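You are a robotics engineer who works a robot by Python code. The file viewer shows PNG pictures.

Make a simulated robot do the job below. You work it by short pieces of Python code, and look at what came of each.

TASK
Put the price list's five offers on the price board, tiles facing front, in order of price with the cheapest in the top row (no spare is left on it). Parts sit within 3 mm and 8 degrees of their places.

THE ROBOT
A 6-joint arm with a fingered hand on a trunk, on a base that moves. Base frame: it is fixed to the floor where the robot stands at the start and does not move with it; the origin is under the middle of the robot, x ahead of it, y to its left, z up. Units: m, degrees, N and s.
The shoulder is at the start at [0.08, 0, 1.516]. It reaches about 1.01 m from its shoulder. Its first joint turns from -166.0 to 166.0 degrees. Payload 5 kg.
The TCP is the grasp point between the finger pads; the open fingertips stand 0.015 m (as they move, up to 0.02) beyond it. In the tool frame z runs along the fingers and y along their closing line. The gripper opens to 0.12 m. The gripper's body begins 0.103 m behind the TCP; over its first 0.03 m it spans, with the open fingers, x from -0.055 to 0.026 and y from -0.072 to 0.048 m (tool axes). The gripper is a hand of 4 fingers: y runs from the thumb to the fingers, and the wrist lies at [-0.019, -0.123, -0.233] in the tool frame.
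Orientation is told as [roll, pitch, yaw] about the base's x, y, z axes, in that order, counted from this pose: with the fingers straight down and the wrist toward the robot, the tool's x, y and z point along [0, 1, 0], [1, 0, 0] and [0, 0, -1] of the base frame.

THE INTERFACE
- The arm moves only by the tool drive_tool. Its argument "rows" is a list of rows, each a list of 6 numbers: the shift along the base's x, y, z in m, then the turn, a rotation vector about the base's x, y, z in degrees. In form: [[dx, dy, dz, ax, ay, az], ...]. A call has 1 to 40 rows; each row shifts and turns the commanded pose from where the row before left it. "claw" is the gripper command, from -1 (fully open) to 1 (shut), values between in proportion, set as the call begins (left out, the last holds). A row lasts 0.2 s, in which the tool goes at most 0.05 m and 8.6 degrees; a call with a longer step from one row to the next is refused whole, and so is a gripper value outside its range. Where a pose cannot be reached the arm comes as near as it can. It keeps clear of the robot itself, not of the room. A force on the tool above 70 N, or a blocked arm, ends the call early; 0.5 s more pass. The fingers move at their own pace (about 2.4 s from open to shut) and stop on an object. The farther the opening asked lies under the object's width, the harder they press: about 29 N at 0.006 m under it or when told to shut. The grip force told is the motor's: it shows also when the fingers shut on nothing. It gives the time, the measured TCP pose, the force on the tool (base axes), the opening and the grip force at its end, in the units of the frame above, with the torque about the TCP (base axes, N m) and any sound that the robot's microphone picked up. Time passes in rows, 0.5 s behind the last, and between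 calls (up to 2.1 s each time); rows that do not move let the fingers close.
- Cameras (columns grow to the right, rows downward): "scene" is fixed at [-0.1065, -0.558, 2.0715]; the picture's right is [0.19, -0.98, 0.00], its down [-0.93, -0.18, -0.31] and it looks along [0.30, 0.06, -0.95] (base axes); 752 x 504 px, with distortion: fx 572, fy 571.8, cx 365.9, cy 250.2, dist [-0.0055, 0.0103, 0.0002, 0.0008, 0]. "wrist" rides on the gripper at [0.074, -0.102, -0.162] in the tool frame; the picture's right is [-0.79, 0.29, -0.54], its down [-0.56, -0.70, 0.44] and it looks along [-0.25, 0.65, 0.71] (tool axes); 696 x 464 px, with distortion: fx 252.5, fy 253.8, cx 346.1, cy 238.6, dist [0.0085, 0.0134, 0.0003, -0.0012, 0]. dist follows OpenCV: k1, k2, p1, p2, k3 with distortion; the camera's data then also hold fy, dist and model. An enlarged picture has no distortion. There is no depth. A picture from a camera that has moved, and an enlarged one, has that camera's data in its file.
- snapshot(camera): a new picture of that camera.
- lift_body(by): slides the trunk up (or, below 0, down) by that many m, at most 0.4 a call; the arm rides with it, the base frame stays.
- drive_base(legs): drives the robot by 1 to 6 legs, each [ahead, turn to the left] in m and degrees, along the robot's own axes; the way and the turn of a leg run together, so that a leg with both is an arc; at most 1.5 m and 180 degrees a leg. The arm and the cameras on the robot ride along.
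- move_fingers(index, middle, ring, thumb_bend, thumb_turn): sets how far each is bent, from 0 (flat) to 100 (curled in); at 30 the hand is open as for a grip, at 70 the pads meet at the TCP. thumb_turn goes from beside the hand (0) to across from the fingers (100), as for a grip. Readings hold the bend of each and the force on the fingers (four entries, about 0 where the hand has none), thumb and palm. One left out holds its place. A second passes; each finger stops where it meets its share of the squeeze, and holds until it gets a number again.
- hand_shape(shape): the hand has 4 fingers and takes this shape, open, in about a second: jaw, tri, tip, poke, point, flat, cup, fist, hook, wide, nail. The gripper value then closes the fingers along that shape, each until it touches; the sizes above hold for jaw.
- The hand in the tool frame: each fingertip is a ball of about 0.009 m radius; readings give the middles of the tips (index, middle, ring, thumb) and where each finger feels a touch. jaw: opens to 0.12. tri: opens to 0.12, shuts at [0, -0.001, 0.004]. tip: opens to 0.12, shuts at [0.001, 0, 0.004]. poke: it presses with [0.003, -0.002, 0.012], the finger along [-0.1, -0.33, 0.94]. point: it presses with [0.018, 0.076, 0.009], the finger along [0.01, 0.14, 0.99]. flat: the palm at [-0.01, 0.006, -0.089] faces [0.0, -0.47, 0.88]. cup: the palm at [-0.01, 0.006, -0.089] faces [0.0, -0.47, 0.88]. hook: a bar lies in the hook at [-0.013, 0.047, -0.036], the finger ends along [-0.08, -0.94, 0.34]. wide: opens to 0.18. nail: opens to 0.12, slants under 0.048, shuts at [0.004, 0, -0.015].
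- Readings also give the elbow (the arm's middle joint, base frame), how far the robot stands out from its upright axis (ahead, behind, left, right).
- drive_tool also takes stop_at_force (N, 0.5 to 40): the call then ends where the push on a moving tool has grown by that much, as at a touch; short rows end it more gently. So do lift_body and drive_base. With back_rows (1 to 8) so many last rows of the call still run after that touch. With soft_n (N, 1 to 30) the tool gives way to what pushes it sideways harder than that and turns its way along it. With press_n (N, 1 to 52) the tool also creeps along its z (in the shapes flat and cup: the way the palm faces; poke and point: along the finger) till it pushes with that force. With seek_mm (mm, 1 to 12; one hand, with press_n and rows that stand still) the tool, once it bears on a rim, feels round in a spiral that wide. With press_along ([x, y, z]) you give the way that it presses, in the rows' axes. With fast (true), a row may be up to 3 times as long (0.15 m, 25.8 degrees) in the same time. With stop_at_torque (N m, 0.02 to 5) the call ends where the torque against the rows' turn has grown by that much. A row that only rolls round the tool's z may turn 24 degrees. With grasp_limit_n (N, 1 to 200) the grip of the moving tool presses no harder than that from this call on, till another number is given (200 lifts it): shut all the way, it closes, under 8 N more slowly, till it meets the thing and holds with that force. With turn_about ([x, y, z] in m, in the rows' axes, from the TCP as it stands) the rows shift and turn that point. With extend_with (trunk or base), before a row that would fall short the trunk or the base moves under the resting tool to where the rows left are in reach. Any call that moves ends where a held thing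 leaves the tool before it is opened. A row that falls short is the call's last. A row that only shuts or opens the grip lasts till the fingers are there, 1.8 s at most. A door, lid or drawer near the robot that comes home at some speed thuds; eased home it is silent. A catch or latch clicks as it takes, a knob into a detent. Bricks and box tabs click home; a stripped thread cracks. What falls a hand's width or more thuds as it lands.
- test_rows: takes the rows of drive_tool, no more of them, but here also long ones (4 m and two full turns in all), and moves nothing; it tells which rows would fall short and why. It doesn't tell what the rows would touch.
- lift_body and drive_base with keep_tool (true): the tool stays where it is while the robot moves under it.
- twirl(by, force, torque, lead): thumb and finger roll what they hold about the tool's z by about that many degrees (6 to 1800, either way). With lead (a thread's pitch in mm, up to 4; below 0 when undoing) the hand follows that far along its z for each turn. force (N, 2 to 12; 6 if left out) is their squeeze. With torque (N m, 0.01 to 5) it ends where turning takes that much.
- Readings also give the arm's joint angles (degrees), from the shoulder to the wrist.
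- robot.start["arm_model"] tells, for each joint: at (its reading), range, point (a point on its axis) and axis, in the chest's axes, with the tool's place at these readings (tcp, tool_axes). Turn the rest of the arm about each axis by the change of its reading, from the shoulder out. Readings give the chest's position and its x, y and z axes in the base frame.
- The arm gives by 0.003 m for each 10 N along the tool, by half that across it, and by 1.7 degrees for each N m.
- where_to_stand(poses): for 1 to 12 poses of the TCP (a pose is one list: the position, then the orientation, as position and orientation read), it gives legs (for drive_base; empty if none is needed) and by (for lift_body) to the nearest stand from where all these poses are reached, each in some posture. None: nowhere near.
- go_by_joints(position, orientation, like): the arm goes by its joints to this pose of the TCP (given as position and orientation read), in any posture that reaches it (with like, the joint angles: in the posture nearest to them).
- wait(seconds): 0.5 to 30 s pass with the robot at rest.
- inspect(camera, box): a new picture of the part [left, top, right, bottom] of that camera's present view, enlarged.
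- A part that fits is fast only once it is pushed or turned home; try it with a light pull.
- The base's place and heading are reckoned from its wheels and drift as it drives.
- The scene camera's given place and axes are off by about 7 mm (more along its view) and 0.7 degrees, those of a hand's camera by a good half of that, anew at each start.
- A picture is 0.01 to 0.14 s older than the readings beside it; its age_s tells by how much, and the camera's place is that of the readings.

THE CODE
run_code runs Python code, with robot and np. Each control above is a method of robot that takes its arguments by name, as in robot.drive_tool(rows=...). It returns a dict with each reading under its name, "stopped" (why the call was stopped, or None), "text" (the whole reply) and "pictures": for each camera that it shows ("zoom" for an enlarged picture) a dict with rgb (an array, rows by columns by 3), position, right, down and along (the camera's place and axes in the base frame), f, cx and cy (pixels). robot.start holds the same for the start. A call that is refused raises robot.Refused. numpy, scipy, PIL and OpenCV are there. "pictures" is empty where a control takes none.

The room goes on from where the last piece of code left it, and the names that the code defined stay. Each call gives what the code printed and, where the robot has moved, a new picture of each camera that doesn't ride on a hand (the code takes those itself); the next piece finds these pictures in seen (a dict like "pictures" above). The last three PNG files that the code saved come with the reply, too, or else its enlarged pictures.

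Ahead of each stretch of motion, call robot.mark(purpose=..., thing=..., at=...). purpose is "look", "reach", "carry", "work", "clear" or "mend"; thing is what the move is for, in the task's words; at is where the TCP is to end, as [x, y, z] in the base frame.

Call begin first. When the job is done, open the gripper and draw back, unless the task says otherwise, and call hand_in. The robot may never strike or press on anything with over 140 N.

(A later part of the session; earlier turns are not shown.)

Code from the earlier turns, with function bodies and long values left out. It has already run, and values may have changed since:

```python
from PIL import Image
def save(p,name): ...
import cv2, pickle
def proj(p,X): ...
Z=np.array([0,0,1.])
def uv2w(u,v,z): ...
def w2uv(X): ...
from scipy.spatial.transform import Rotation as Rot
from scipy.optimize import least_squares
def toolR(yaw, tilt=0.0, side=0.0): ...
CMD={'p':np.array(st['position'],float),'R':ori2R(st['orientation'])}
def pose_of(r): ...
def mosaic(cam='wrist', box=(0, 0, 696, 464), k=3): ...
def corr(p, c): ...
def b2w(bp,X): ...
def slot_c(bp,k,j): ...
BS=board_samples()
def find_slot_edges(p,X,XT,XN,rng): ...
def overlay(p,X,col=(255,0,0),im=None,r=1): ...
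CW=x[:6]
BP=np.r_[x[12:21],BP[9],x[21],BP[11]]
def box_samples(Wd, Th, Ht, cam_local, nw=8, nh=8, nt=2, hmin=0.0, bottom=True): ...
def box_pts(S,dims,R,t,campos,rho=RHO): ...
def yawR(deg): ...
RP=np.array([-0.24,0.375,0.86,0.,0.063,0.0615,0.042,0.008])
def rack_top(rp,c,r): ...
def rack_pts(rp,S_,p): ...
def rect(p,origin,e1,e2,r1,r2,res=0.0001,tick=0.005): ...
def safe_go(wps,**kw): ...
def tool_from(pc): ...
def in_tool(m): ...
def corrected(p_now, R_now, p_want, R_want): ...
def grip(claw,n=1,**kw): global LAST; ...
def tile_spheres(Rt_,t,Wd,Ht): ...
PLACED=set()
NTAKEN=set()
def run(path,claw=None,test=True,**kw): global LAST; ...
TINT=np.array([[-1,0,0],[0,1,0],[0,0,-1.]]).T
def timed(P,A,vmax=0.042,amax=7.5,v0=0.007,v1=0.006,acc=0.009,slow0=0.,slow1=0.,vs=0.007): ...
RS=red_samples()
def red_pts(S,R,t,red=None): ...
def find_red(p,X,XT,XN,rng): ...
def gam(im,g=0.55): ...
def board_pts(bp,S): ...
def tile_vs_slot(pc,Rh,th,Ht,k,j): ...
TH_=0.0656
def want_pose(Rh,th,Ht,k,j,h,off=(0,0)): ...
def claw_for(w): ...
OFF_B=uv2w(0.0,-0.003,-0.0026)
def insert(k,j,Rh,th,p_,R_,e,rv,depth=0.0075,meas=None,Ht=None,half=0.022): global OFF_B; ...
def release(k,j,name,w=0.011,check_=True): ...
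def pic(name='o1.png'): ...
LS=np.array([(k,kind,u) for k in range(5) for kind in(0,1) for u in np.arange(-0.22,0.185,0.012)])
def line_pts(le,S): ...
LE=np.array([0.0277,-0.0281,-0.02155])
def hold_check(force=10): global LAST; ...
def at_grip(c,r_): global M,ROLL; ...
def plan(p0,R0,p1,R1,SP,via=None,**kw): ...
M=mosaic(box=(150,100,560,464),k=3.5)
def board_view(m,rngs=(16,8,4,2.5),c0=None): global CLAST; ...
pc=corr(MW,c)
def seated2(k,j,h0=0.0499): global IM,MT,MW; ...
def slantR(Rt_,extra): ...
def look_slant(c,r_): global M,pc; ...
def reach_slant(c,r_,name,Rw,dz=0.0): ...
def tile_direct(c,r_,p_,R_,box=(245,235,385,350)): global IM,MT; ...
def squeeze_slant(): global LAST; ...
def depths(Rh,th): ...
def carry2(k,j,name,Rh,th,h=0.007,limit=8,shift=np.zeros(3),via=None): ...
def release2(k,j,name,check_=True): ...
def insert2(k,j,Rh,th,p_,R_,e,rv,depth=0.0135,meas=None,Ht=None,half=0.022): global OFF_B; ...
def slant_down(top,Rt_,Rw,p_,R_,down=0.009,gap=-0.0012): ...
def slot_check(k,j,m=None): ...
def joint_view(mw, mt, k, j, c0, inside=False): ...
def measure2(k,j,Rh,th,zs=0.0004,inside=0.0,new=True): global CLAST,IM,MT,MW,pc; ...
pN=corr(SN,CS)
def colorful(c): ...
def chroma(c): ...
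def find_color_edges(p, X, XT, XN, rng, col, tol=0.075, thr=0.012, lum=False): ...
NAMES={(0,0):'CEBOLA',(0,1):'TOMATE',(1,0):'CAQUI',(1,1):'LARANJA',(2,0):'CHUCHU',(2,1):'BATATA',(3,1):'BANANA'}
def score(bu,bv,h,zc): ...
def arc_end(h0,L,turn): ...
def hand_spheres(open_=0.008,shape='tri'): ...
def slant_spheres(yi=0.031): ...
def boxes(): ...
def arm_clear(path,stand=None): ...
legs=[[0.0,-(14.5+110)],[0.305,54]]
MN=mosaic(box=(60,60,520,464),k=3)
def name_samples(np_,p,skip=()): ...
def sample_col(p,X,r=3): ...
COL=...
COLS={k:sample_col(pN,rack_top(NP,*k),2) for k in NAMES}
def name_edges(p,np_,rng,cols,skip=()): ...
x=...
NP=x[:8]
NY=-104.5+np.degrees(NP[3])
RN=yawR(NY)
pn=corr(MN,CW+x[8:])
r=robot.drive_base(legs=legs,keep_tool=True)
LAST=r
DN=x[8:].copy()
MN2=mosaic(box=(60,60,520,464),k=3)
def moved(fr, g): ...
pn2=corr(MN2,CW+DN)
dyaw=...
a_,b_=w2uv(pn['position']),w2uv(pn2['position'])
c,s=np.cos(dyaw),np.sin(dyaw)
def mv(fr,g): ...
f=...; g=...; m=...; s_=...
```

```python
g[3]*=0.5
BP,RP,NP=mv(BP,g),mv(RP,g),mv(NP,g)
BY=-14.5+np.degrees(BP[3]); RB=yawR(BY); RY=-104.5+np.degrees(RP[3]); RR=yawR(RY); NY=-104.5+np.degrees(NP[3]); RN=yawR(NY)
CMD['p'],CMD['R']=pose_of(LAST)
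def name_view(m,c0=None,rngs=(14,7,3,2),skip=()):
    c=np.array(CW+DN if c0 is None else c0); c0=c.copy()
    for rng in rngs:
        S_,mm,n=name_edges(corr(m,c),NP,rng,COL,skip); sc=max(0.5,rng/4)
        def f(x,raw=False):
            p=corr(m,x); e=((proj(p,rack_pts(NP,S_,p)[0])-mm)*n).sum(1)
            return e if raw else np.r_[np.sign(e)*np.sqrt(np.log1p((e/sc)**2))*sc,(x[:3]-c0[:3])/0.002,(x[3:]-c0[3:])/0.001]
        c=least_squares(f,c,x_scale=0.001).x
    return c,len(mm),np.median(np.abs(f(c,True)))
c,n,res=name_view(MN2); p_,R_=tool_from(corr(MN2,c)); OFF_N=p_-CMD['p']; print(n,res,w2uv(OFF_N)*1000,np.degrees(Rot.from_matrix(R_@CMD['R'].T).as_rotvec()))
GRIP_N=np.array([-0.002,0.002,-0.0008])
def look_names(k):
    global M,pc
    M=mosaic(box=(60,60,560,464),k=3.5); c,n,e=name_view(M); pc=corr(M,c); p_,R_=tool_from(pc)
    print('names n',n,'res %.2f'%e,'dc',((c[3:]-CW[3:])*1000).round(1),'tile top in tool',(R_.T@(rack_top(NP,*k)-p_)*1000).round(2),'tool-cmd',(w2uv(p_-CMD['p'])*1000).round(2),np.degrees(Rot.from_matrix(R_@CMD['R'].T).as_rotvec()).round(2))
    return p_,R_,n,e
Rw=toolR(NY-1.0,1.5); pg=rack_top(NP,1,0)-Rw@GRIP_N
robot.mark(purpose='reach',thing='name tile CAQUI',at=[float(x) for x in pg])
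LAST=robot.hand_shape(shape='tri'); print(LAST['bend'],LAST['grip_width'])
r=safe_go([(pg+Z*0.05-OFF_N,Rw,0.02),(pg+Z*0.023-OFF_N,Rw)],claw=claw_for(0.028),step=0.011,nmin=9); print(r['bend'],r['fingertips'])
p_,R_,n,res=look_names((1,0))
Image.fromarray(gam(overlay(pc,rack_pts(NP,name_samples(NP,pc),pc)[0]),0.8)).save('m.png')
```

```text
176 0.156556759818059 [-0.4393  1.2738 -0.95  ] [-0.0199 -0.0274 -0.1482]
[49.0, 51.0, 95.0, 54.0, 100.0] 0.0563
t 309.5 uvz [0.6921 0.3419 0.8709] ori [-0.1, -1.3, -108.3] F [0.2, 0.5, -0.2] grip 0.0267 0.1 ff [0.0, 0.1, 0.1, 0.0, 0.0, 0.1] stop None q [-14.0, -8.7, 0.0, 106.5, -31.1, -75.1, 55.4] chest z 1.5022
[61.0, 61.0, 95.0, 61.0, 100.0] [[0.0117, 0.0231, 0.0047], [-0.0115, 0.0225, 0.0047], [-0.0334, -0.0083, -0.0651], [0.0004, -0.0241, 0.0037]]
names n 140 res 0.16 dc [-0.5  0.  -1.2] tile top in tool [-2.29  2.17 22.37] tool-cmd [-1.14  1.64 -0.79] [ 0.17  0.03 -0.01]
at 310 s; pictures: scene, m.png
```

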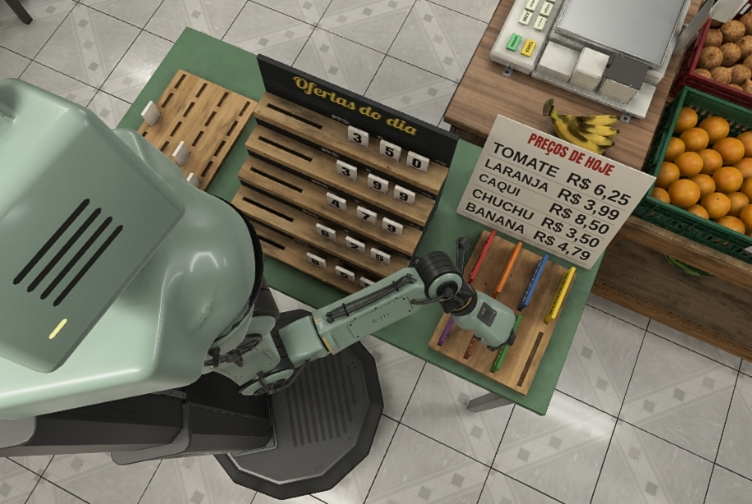

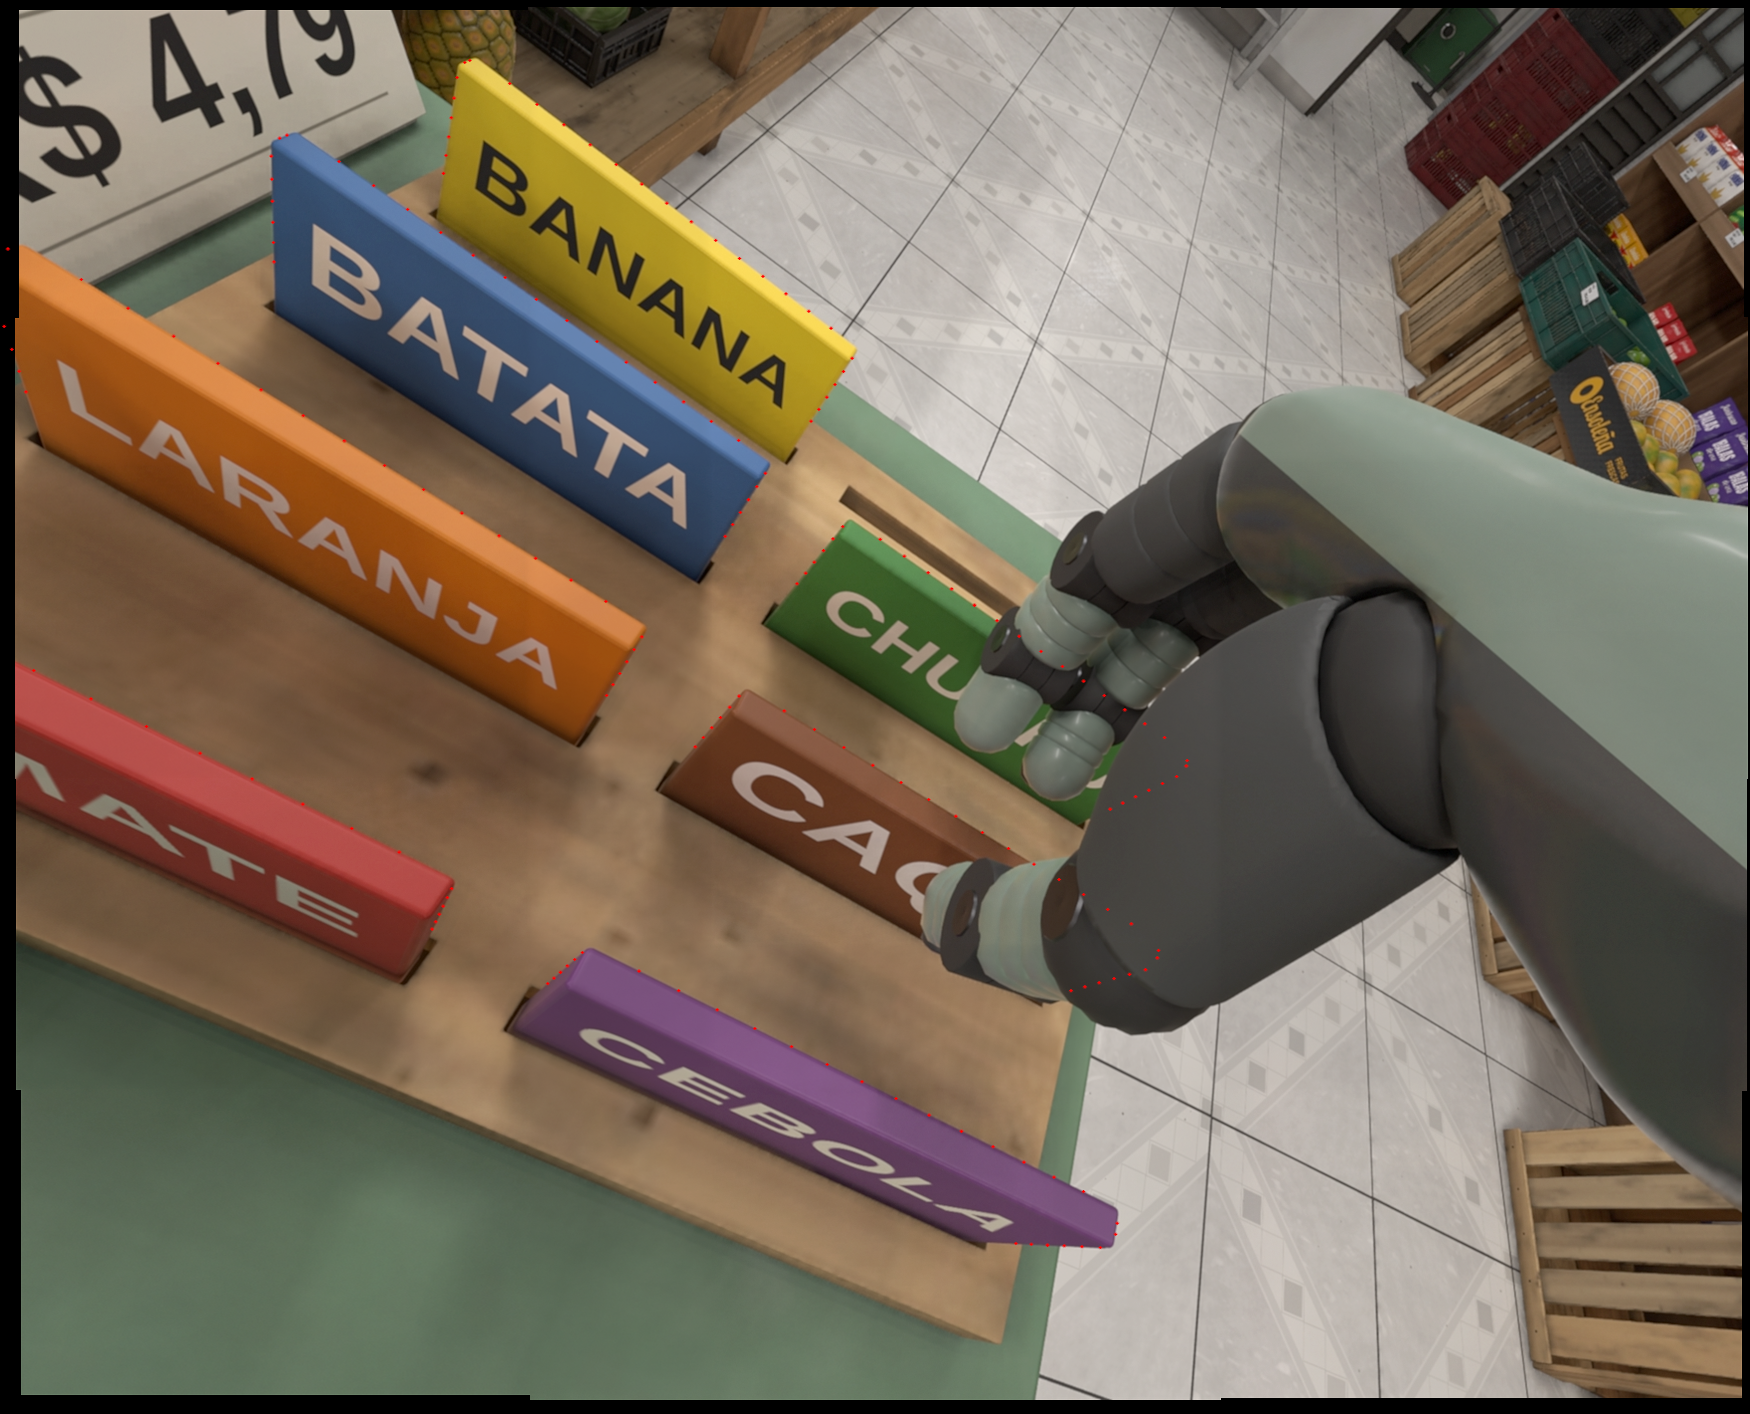

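```python
WN=0.1296
def pick_name(k,p_,R_,Rw,force=12,gripn=None):
    global M,ROLL
    gripn=GRIP_N if gripn is None else gripn
    pw=rack_top(NP,*k)-Rw@gripn
    tgt=corrected(p_,R_,pw,Rw); assert np.linalg.norm((tgt[0]-CMD['p'])[:2])<0.008
    safe_go([tgt],step=0.014,nmin=3)
    grip(1,n=2,grasp_limit_n=force); hold_check(force)
    M=mosaic(box=(60,60,560,464),k=3.5); c,n,e=name_view(M,skip=(k,)); p2,R2=tool_from(corr(M,c)); t=R2.T@(rack_top(NP,*k)-p2); Rg=R2.T@RN
    NTAKEN.add(k)
    print('at grip: n',n,'res %.2f'%e,'top in tool',(t*1000).round(2),'rot',np.degrees(Rot.from_matrix(TINT.T@Rg).as_rotvec()).round(2)); return Rg,t
def fit_name(m,R0,t0,Ht,col,rngs=(25,14,7,4,3),prior=(0.05,0.03,0.06,0.003,0.003,0.0003),cam=None,bottom=True,freeH=False,tol=0.1):
    p=cam or in_tool(m); x=np.zeros(7); pr=np.r_[prior,0.003 if freeH else 1e-6]
    def pose(x): return R0@Rot.from_rotvec(x[:3]).as_matrix(),t0+R0@x[3:6]
    for rng in rngs:
        R,t=pose(x); dims=(WN,0.0079,Ht+x[6]); S_=box_samples(*dims,R.T@(p['position']-t),nw=60,nh=30,nt=6,bottom=bottom)
        g1,m1,n1=find_color_edges(p,*box_pts(S_,dims,R,t,p['position']),rng,col,tol=tol)
        def f(x,raw=False):
            R,t=pose(x); e=((proj(p,box_pts(S_[g1],(WN,0.0079,Ht+x[6]),R,t,p['position'])[0])-m1[g1])*n1[g1]).sum(1)
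            if raw: return e
            sc=max(0.5,rng/4)
            return np.r_[np.sign(e)*np.sqrt(np.log1p((e/sc)**2))*sc,x/pr*0.7]
        x=least_squares(f,x,x_scale=0.001).x
    R,t=pose(x); e=f(x,True); im=overlay(p,box_pts(S_,dims,R,t,p['position'])[0])
    for q in m1[g1]: cv2.circle(im,(int(q[0]*16),int(q[1]*16)),12,(0,255,255),-1,cv2.LINE_AA,4)
    Sg=S_[g1]; cnt={'top':int(((Sg[:,3]==0)&(Sg[:,2]>0)).sum()),'bot':int(((Sg[:,3]==0)&(Sg[:,2]<0)).sum()),'left':int(((Sg[:,3]!=0)&(Sg[:,0]<0)).sum()),'right':int(((Sg[:,3]!=0)&(Sg[:,0]>0)).sum())}
    print('held: rot',np.degrees(Rot.from_matrix(TINT.T@R).as_rotvec()).round(2),'top',(t*1000).round(2),'H %.2f'%((Ht+x[6])*1000),cnt,'res %.2f'%np.median(np.abs(e)))
    return R,t,im
BOXN=(225,215,425,375)
def joint_name(mw,mt,k,c0,inside=False):
    keep=np.array([(int(a),int(b)) not in PLACED and (int(a),int(b))!=(k,0) for a,b in BS[:,:2]])
    a=board_pts(BP,BS[keep]); b=line_pts(LE,LS); A=tuple(np.vstack([x,y]) for x,y in zip(a,b))
    S_=np.array([(k,0,t,-1,0,-1) for t in np.linspace(-.98,.98,50)]+[(k,0,s,t,s,0) for s in(-1,1) for t in np.linspace(-.8,.4,10)]); Bp=board_pts(BP,S_)
    Rp=[red_pts(RS,RB,b2w(BP,slot_c(BP,kk,jj)+[0,0,0.0496])) for kk,jj in PLACED if jj>0]; Rp=tuple(np.vstack([x[i] for x in Rp]) for i in range(3))
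    c=np.array(c0)
    for rng in(8,4,2.5):
        D=[(mw,A[0],*find_slot_edges(corr(mw,c),*A,rng),1.0),(mw,Rp[0],*find_red(corr(mw,c),*Rp,rng+3),0.1)]
        if not inside: D.append((mt,Bp[0],*find_slot_edges(corr(mt,c),*Bp,rng*1.5),0.6))
        def f(x,raw=False):
            e=[((proj(corr(m,x),X[g])-mm[g])*n[g]).sum(1)*w for m,X,g,mm,n,w in D]
            if raw: return e
            e=np.concatenate(e); sc=max(0.5,rng/5)
            return np.r_[np.sign(e)*np.sqrt(np.log1p((e/sc)**2))*sc,(x[:3]-c0[:3])/0.002,(x[3:]-c0[3:])/0.001]
        c=least_squares(f,c,x_scale=0.001).x
    print('joint',[(len(e),round(float(np.median(np.abs(e))),2)) for e in f(c,True) if len(e)],'dc',((c-CW)[3:]*1000).round(1),end=' ')
    return c
def via_names(k):
    return np.array([uv2w(0.56,0.38,0.99+0.02*k),uv2w(0.36,min(0.34+0.03*k,0.45),0.99+0.04*k)])
def carry_name(k,name,Rg,t,h=0.008,SPh=None,d1=Z,vmax=0.04,hseat=-0.007):
    p1,R1=want_pose(Rg,t,TH_,k,0,h); p1=p1-OFF_B
    robot.mark(purpose='carry',thing=name,at=[float(x) for x in want_pose(Rg,t,TH_,k,0,hseat)[0]])
    SP=np.vstack([hand_spheres() if SPh is None else SPh,tile_spheres(Rg,t,0.13,0.066)])
    p0=CMD['p']+Z*0.014
    Pd,Ad,bad=plan(p0,CMD['R'],p1,R1,SP,via=via_names(k),margin=0.02,d1=d1); assert bad<0.004,bad
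    Pd=np.vstack([CMD['p'],Pd]); Ad=np.vstack([Ad[0],Ad]); path=timed(Pd,Ad,slow0=0.013,slow1=0.006,vmax=vmax,acc=0.008)
    ac=arm_clear(path); print('arm clearance %.3f'%ac); assert ac>0.02
    r=run(path); assert not r['stopped']; return r
OFF_N=p_-CMD['p']; OFF_B=OFF_N.copy()
Rg,tg=pick_name((1,0),p_,R_,Rw)
Rg=Rg@Rot.from_rotvec(np.radians([-0.7,0,0.5])).as_matrix()
carry_name(0,'name tile CAQUI',Rg,tg,h=0.011)
MW=mosaic(box=(20,20,560,464),k=3.5); MT=mosaic(box=BOXN,k=6)
Rh,th,IM=fit_name(MT,Rg,tg,TH_,COL[(1,0)]); pic(); save(MW,'m.png')
```

```text
t 310.7 uvz [0.6937 0.3407 0.8489] ori [0.2, -1.7, -108.4] F [0.4, -0.3, -1.3] grip 0.0267 0.0 ff [0.1, 0.0, 0.0, 0.0, 0.0, 0.1] stop None q [-13.9, -8.7, 0.0, 102.6, -32.0, -71.3, 57.8] chest z 1.5022
t 312.4 uvz [0.6936 0.3407 0.8491] ori [0.2, -1.7, -108.2] F [0.2, -0.4, 1.0] grip 0.0025 11.8 ff [4.8, 7.5, 0.0, 0.1, 12.3, 0.0] stop None q [-13.9, -8.7, 0.0, 102.7, -32.0, -71.3, 57.7] chest z 1.5022
  bend [69.0, 69.0, 97.0, 70.0, 100.0] tips [[0.011, 0.0109, 0.0047], [-0.0128, 0.0111, 0.0047], [-0.0327, -0.0081, -0.0697], [-0.0001, -0.0106, 0.004]]
at grip: n 120 res 0.18 top in tool [-2.19  1.35 -0.28] rot [-1.75 -0.11  1.04]
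plan: len 0.66 worst short 0.0002 J2min -23 J6max 112.1 J1 -115..-14 Dmax 0.519 zmax 1.019
arm clearance 0.155
t 317.6 uvz [0.1469 0.3335 0.8835] ori [0.2, -2.5, -17.3] F [-0.3, 0.0, -0.5] grip 0.0014 11.7 ff [5.0, 8.0, 0.1, 0.0, 12.8, 0.0] stop None q [-114.7, -22.2, 0.0, 118.6, -35.4, -78.3, 64.9] chest z 1.5022
held: rot [-1.46  0.08 -2.23] top [-1.95  2.34  0.35] H 65.60 {'top': 32, 'bot': 58, 'left': 29, 'right': 30} res 0.13
at 318 s; pictures: scene, o1.png, m.png
```

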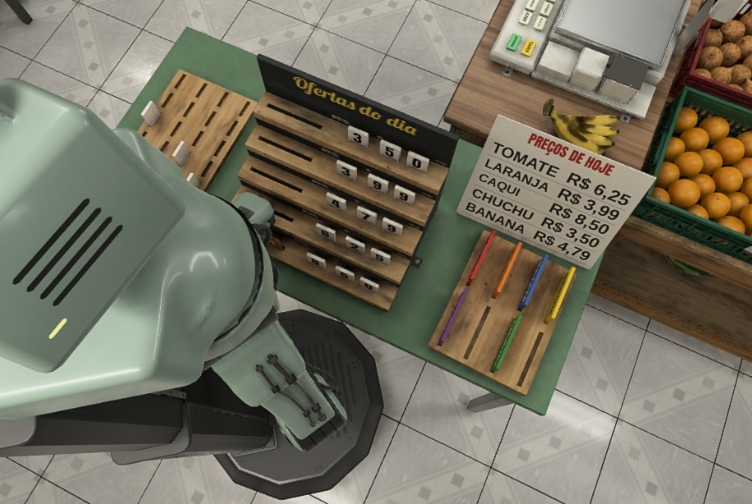

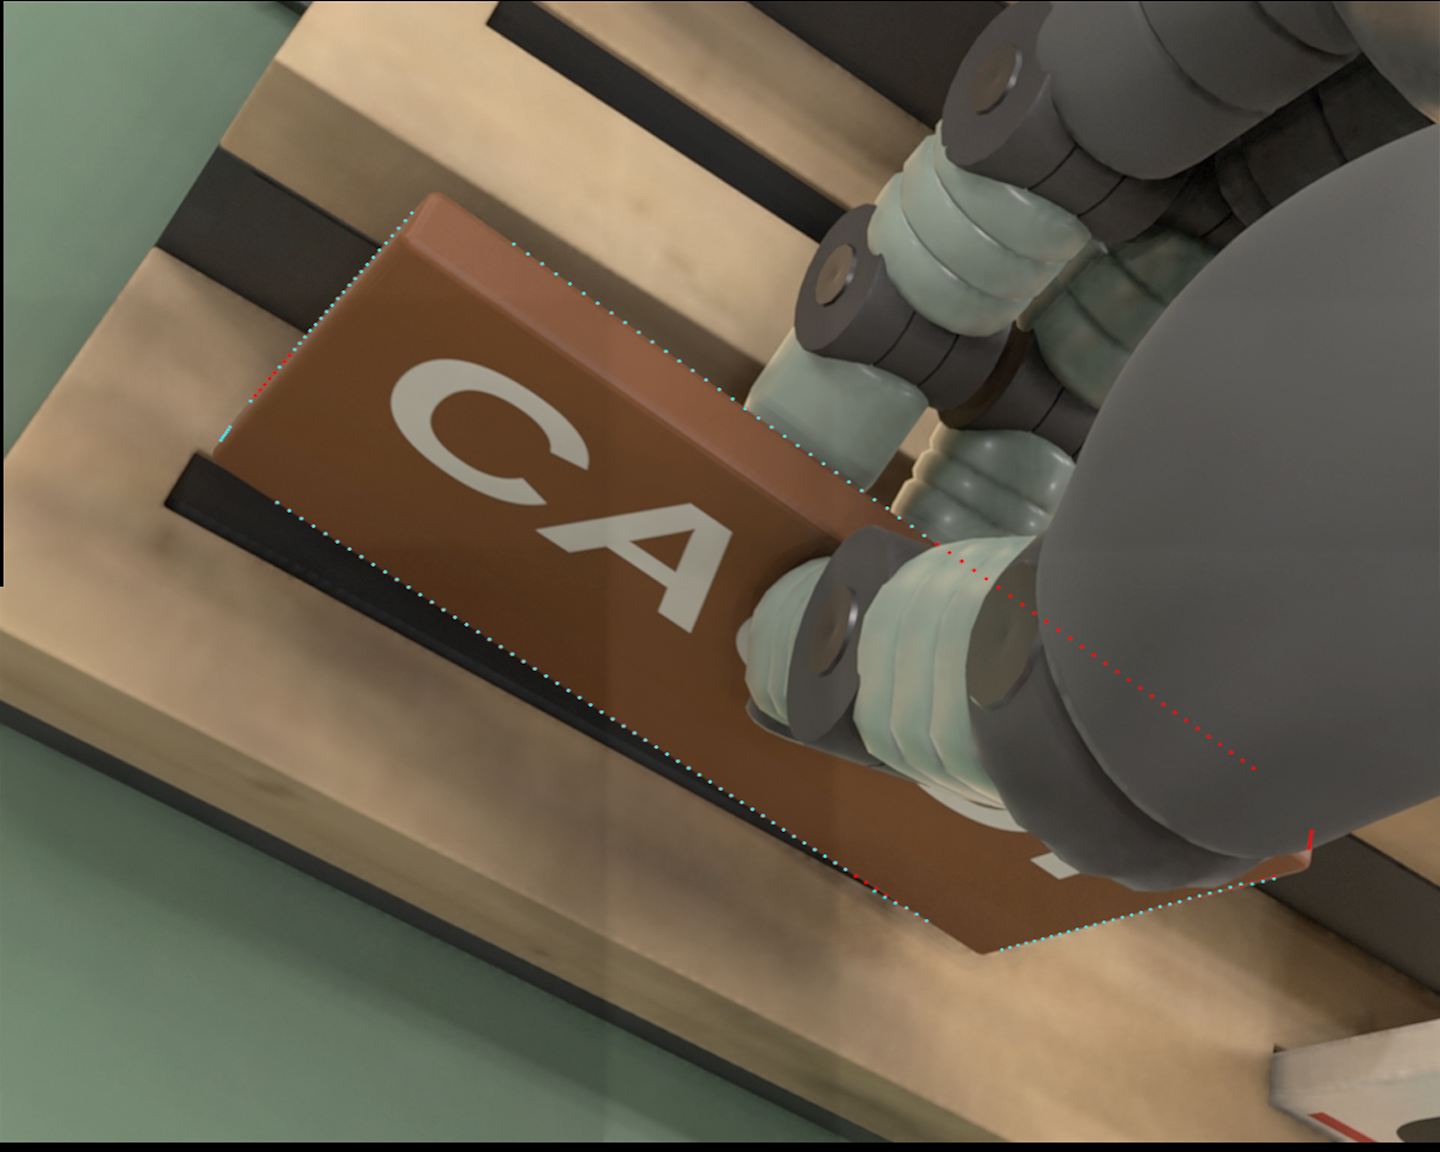

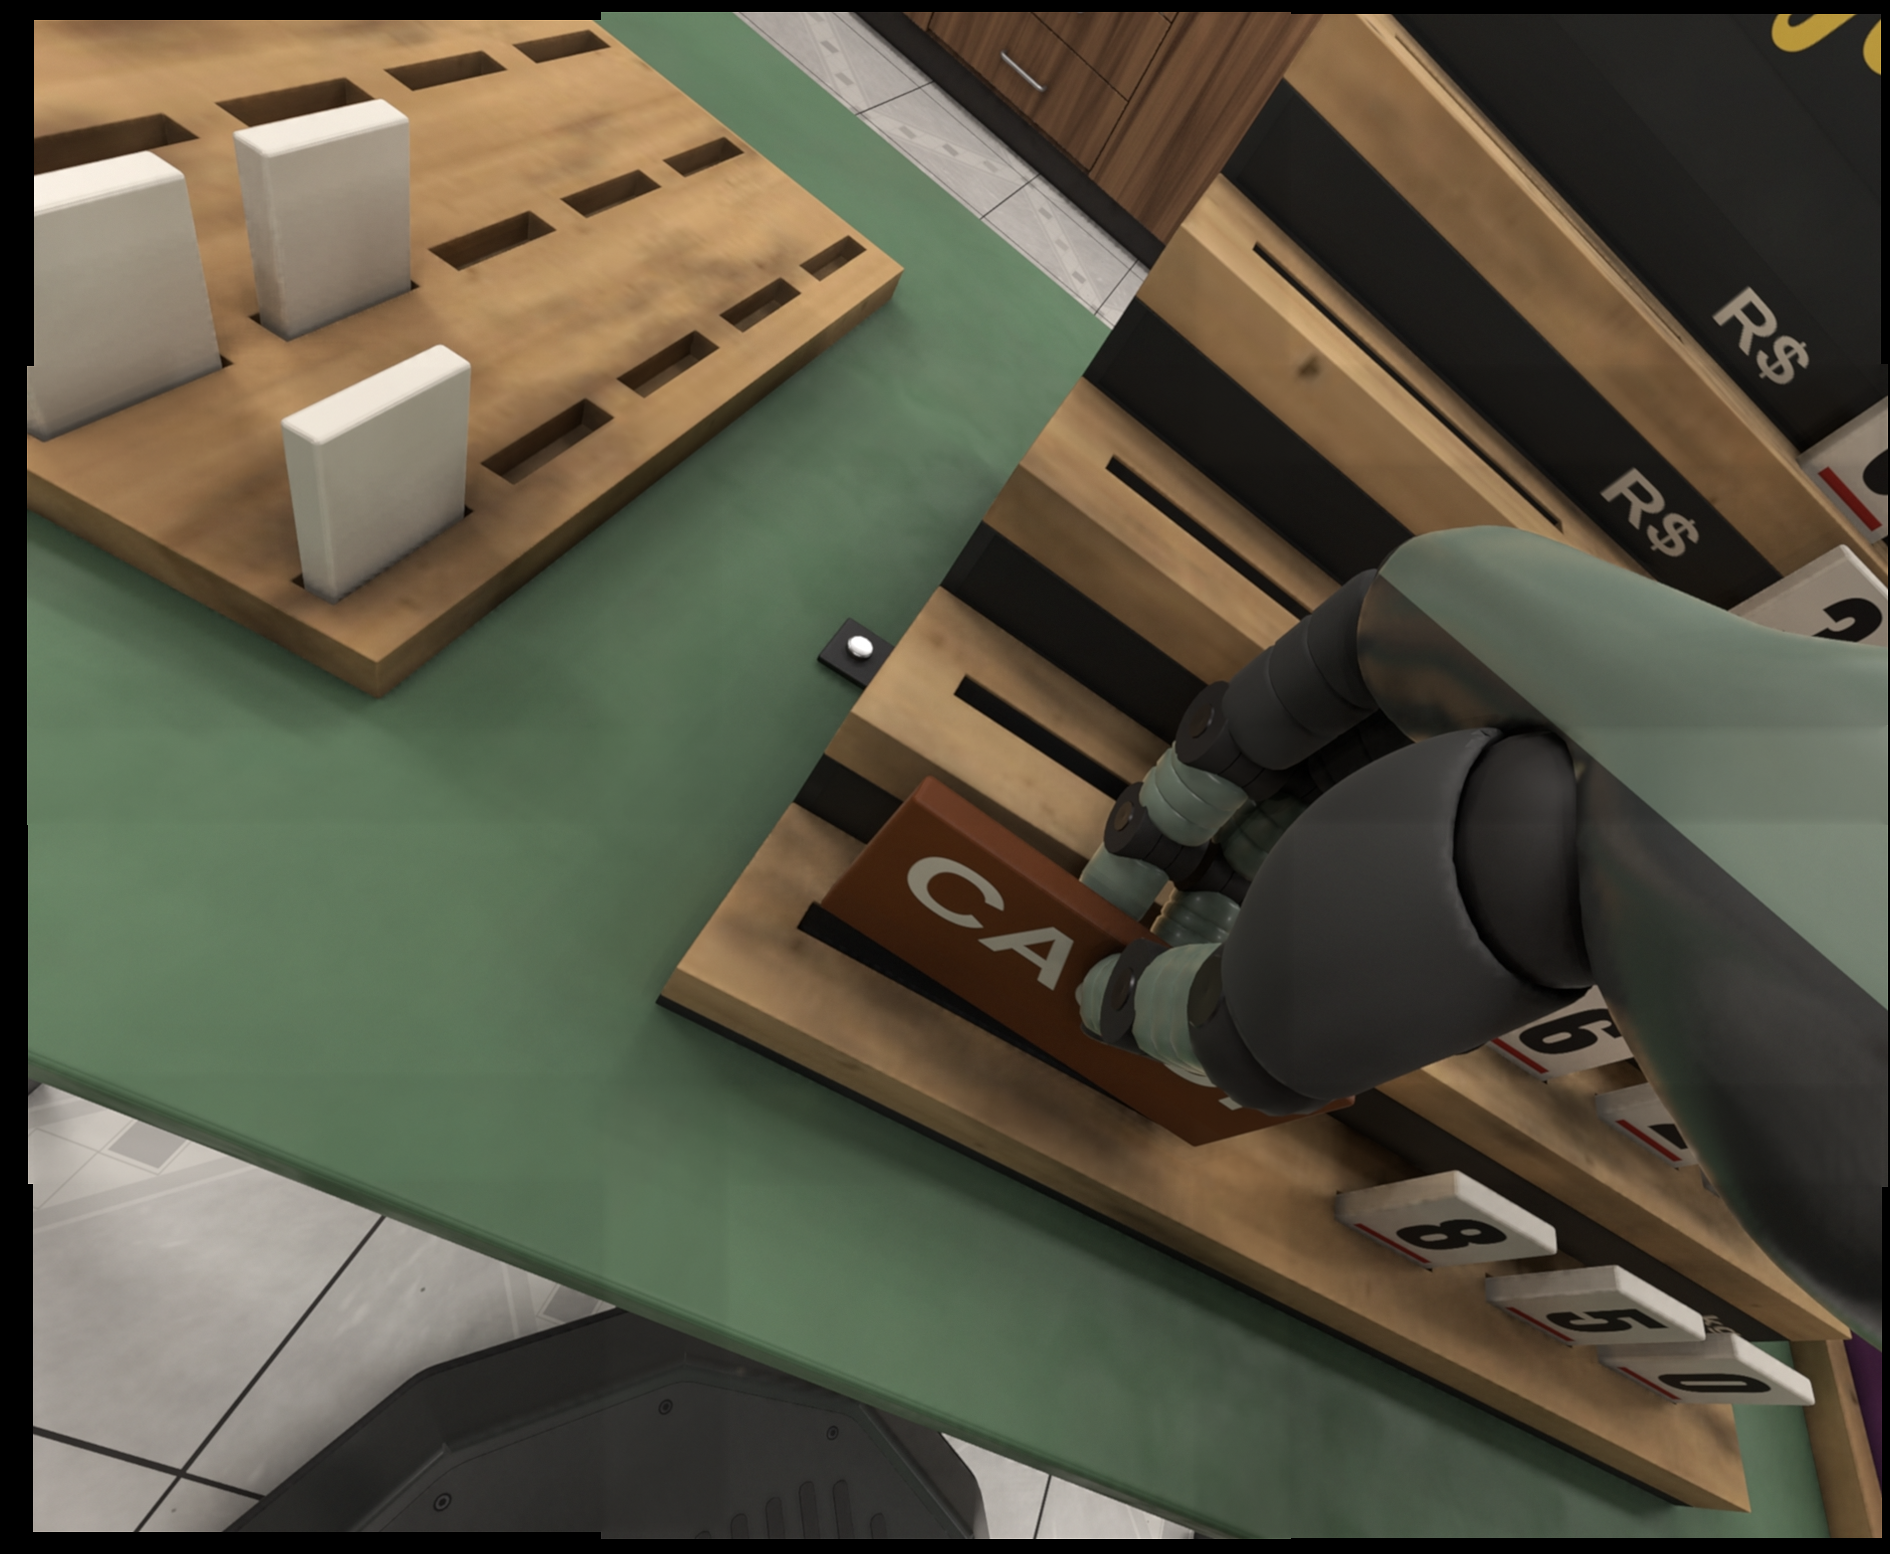

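```python
import inspect as _i
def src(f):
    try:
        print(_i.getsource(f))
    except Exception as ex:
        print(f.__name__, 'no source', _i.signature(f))
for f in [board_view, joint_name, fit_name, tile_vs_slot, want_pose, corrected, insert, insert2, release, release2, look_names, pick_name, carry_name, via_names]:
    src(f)
```

```text
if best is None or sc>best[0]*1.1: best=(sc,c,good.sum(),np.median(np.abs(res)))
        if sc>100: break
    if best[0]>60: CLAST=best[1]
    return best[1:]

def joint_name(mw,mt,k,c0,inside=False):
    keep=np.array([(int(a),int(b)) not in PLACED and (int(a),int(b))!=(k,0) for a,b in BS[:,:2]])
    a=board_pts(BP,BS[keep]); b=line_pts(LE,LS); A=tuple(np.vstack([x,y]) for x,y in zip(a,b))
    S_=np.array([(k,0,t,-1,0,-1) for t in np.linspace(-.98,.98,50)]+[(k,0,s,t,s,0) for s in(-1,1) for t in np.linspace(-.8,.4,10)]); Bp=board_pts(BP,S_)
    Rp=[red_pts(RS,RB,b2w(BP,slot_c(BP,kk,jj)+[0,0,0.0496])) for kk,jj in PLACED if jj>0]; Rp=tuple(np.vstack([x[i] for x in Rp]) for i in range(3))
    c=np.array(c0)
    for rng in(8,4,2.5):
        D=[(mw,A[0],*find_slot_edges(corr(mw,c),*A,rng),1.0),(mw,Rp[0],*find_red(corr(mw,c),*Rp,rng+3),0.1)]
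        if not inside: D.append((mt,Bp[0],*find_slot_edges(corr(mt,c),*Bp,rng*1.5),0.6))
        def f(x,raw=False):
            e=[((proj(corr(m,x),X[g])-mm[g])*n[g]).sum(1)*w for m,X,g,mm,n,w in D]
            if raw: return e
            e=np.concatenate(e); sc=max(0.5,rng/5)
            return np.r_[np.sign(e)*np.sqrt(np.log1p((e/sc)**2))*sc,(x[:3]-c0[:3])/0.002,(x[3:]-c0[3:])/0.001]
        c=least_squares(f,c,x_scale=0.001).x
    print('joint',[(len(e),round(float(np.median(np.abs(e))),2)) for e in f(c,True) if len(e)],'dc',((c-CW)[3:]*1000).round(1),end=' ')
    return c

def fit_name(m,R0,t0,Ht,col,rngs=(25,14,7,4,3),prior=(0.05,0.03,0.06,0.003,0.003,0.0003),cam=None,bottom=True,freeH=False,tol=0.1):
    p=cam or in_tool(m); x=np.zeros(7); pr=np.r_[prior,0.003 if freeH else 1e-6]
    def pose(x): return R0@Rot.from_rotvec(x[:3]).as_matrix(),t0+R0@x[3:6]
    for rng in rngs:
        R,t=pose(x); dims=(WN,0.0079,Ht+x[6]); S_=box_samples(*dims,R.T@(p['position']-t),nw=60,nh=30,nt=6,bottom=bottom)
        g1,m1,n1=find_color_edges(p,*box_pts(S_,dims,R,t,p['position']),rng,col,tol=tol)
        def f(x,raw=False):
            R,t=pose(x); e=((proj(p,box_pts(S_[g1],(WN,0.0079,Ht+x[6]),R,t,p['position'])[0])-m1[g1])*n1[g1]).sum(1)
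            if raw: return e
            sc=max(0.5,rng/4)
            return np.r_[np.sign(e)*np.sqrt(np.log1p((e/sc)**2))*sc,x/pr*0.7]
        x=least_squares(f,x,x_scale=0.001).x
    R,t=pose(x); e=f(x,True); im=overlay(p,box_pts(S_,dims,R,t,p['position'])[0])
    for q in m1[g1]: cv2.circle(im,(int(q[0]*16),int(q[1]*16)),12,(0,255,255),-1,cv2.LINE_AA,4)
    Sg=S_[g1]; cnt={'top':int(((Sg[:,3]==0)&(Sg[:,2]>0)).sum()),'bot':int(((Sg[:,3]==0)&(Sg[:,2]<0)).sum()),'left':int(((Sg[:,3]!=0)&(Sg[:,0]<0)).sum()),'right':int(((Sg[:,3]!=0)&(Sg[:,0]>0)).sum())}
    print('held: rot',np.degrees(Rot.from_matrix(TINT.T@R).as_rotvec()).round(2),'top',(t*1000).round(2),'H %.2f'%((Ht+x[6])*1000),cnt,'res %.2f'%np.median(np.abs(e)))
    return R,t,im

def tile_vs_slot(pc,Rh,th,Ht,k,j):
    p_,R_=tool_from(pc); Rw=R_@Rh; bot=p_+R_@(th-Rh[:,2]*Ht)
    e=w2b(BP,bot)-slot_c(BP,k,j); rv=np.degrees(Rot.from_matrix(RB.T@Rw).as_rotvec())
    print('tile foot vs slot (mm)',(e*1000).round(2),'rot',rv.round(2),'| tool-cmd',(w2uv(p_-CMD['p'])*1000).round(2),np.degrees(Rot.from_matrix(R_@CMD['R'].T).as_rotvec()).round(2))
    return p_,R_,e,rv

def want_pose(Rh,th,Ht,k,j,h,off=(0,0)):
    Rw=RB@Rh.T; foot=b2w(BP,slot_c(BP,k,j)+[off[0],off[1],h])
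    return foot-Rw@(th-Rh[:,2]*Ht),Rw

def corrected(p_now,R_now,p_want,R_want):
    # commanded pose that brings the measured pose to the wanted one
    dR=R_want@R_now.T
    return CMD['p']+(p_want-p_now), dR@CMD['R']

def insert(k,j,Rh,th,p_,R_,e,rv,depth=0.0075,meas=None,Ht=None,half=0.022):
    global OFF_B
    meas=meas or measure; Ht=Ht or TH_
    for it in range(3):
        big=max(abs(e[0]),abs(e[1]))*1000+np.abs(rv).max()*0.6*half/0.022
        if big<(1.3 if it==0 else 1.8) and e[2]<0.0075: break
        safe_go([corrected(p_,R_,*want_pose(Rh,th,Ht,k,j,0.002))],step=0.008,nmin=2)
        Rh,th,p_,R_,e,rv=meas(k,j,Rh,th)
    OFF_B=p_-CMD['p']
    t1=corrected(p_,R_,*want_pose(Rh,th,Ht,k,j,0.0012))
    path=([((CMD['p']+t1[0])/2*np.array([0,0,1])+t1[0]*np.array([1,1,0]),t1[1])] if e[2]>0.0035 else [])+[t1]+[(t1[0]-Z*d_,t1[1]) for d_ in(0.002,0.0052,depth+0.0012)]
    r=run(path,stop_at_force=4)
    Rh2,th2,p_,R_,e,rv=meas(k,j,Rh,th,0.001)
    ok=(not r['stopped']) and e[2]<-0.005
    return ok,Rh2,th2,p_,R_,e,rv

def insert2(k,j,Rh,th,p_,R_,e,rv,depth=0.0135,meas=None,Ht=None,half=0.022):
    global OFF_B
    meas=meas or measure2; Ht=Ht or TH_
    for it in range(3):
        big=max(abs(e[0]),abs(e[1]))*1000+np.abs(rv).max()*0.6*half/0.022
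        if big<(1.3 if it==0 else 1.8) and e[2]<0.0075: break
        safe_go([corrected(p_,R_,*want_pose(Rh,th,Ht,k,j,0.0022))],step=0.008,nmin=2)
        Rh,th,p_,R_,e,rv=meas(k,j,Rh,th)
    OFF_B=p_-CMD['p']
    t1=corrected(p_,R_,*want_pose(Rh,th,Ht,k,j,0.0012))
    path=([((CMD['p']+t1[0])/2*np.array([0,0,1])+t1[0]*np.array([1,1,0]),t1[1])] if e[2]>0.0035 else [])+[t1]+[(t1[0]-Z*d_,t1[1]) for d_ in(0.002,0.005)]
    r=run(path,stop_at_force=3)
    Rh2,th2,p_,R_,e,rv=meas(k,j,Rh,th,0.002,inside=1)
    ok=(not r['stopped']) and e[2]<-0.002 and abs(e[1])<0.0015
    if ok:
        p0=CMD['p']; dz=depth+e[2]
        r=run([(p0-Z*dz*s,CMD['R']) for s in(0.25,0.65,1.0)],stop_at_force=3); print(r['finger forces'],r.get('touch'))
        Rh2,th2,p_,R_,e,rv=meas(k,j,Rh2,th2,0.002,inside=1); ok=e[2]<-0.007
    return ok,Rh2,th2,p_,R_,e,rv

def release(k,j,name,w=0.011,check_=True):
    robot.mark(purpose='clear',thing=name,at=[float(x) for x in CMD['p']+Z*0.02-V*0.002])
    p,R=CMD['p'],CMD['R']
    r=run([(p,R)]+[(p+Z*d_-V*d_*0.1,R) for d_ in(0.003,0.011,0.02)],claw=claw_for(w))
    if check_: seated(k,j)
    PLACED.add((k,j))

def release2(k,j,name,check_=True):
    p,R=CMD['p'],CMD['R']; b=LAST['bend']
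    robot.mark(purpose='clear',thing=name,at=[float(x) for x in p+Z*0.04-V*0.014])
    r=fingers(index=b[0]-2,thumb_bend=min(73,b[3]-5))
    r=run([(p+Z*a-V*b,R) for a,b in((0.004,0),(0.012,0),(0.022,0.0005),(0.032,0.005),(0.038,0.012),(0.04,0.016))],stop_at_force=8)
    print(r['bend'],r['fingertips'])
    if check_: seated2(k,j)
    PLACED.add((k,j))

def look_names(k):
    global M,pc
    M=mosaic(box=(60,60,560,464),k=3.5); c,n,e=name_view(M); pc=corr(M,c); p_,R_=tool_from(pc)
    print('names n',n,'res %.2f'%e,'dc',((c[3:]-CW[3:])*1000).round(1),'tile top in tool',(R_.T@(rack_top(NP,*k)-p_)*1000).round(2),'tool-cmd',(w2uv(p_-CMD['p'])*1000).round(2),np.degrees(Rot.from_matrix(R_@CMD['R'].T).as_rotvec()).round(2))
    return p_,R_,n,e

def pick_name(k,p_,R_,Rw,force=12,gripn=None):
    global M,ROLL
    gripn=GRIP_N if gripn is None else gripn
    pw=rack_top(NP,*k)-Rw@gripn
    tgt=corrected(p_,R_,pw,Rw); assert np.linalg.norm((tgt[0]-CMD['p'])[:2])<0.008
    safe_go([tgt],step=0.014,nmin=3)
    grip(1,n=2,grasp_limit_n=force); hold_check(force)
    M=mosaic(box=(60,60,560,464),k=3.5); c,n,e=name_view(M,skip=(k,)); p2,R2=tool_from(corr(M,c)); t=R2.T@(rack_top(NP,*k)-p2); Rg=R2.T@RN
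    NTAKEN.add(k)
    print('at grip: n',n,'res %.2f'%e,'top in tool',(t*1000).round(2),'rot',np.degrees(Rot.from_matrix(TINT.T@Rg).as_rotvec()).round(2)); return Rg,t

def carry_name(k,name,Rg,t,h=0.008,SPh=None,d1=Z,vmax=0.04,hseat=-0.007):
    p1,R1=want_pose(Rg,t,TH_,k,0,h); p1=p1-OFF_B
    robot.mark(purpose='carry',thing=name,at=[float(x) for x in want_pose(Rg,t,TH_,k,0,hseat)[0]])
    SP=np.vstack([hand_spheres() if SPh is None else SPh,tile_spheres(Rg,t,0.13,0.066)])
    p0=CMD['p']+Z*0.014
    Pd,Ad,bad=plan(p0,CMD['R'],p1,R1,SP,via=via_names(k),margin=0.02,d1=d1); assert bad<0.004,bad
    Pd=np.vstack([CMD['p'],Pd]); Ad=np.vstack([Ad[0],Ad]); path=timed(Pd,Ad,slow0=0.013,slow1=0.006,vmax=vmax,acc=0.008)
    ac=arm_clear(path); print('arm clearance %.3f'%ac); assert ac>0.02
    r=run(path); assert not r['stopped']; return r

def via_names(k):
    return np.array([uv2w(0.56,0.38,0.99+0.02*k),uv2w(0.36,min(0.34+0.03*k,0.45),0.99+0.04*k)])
at 318 s; pictures: none, as the robot has not moved
```

```python
from PIL import Image
Image.fromarray(MW['rgb']).resize((1260,1036)).save('mw.png'); print(MW['rgb'].shape, MT['rgb'].shape)
Image.fromarray(MT['rgb']).save('mt.png')
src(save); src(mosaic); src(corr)
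```

```text
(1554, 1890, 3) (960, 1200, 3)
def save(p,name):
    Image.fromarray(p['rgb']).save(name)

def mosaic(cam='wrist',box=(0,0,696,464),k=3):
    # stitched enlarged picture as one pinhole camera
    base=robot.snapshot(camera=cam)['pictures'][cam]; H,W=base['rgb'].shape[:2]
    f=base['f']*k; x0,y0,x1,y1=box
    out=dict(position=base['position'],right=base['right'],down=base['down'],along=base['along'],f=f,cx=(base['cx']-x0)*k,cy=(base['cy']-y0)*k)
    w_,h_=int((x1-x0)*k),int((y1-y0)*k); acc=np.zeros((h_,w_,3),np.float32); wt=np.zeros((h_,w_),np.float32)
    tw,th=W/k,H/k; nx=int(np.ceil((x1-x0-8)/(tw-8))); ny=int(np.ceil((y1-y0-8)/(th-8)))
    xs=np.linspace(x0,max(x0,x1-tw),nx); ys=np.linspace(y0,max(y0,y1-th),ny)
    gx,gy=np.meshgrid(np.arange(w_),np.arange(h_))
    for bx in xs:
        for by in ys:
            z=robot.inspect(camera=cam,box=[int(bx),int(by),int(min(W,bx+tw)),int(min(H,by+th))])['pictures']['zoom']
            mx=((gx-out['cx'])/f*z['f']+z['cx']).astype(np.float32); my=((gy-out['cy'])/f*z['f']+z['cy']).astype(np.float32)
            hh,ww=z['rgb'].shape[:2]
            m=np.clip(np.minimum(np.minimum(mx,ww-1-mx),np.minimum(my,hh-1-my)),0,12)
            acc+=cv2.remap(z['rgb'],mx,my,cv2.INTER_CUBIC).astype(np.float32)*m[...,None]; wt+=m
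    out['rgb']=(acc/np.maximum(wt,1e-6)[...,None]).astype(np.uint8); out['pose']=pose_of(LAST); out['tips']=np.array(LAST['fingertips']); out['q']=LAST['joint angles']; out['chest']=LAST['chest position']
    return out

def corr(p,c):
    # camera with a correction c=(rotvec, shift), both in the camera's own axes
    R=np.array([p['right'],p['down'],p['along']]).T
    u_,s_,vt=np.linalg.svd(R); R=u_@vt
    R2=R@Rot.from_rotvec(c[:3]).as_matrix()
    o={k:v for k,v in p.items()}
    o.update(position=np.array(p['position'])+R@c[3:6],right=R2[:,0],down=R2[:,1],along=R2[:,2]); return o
at 318 s; pictures: mw.png, mt.png
```

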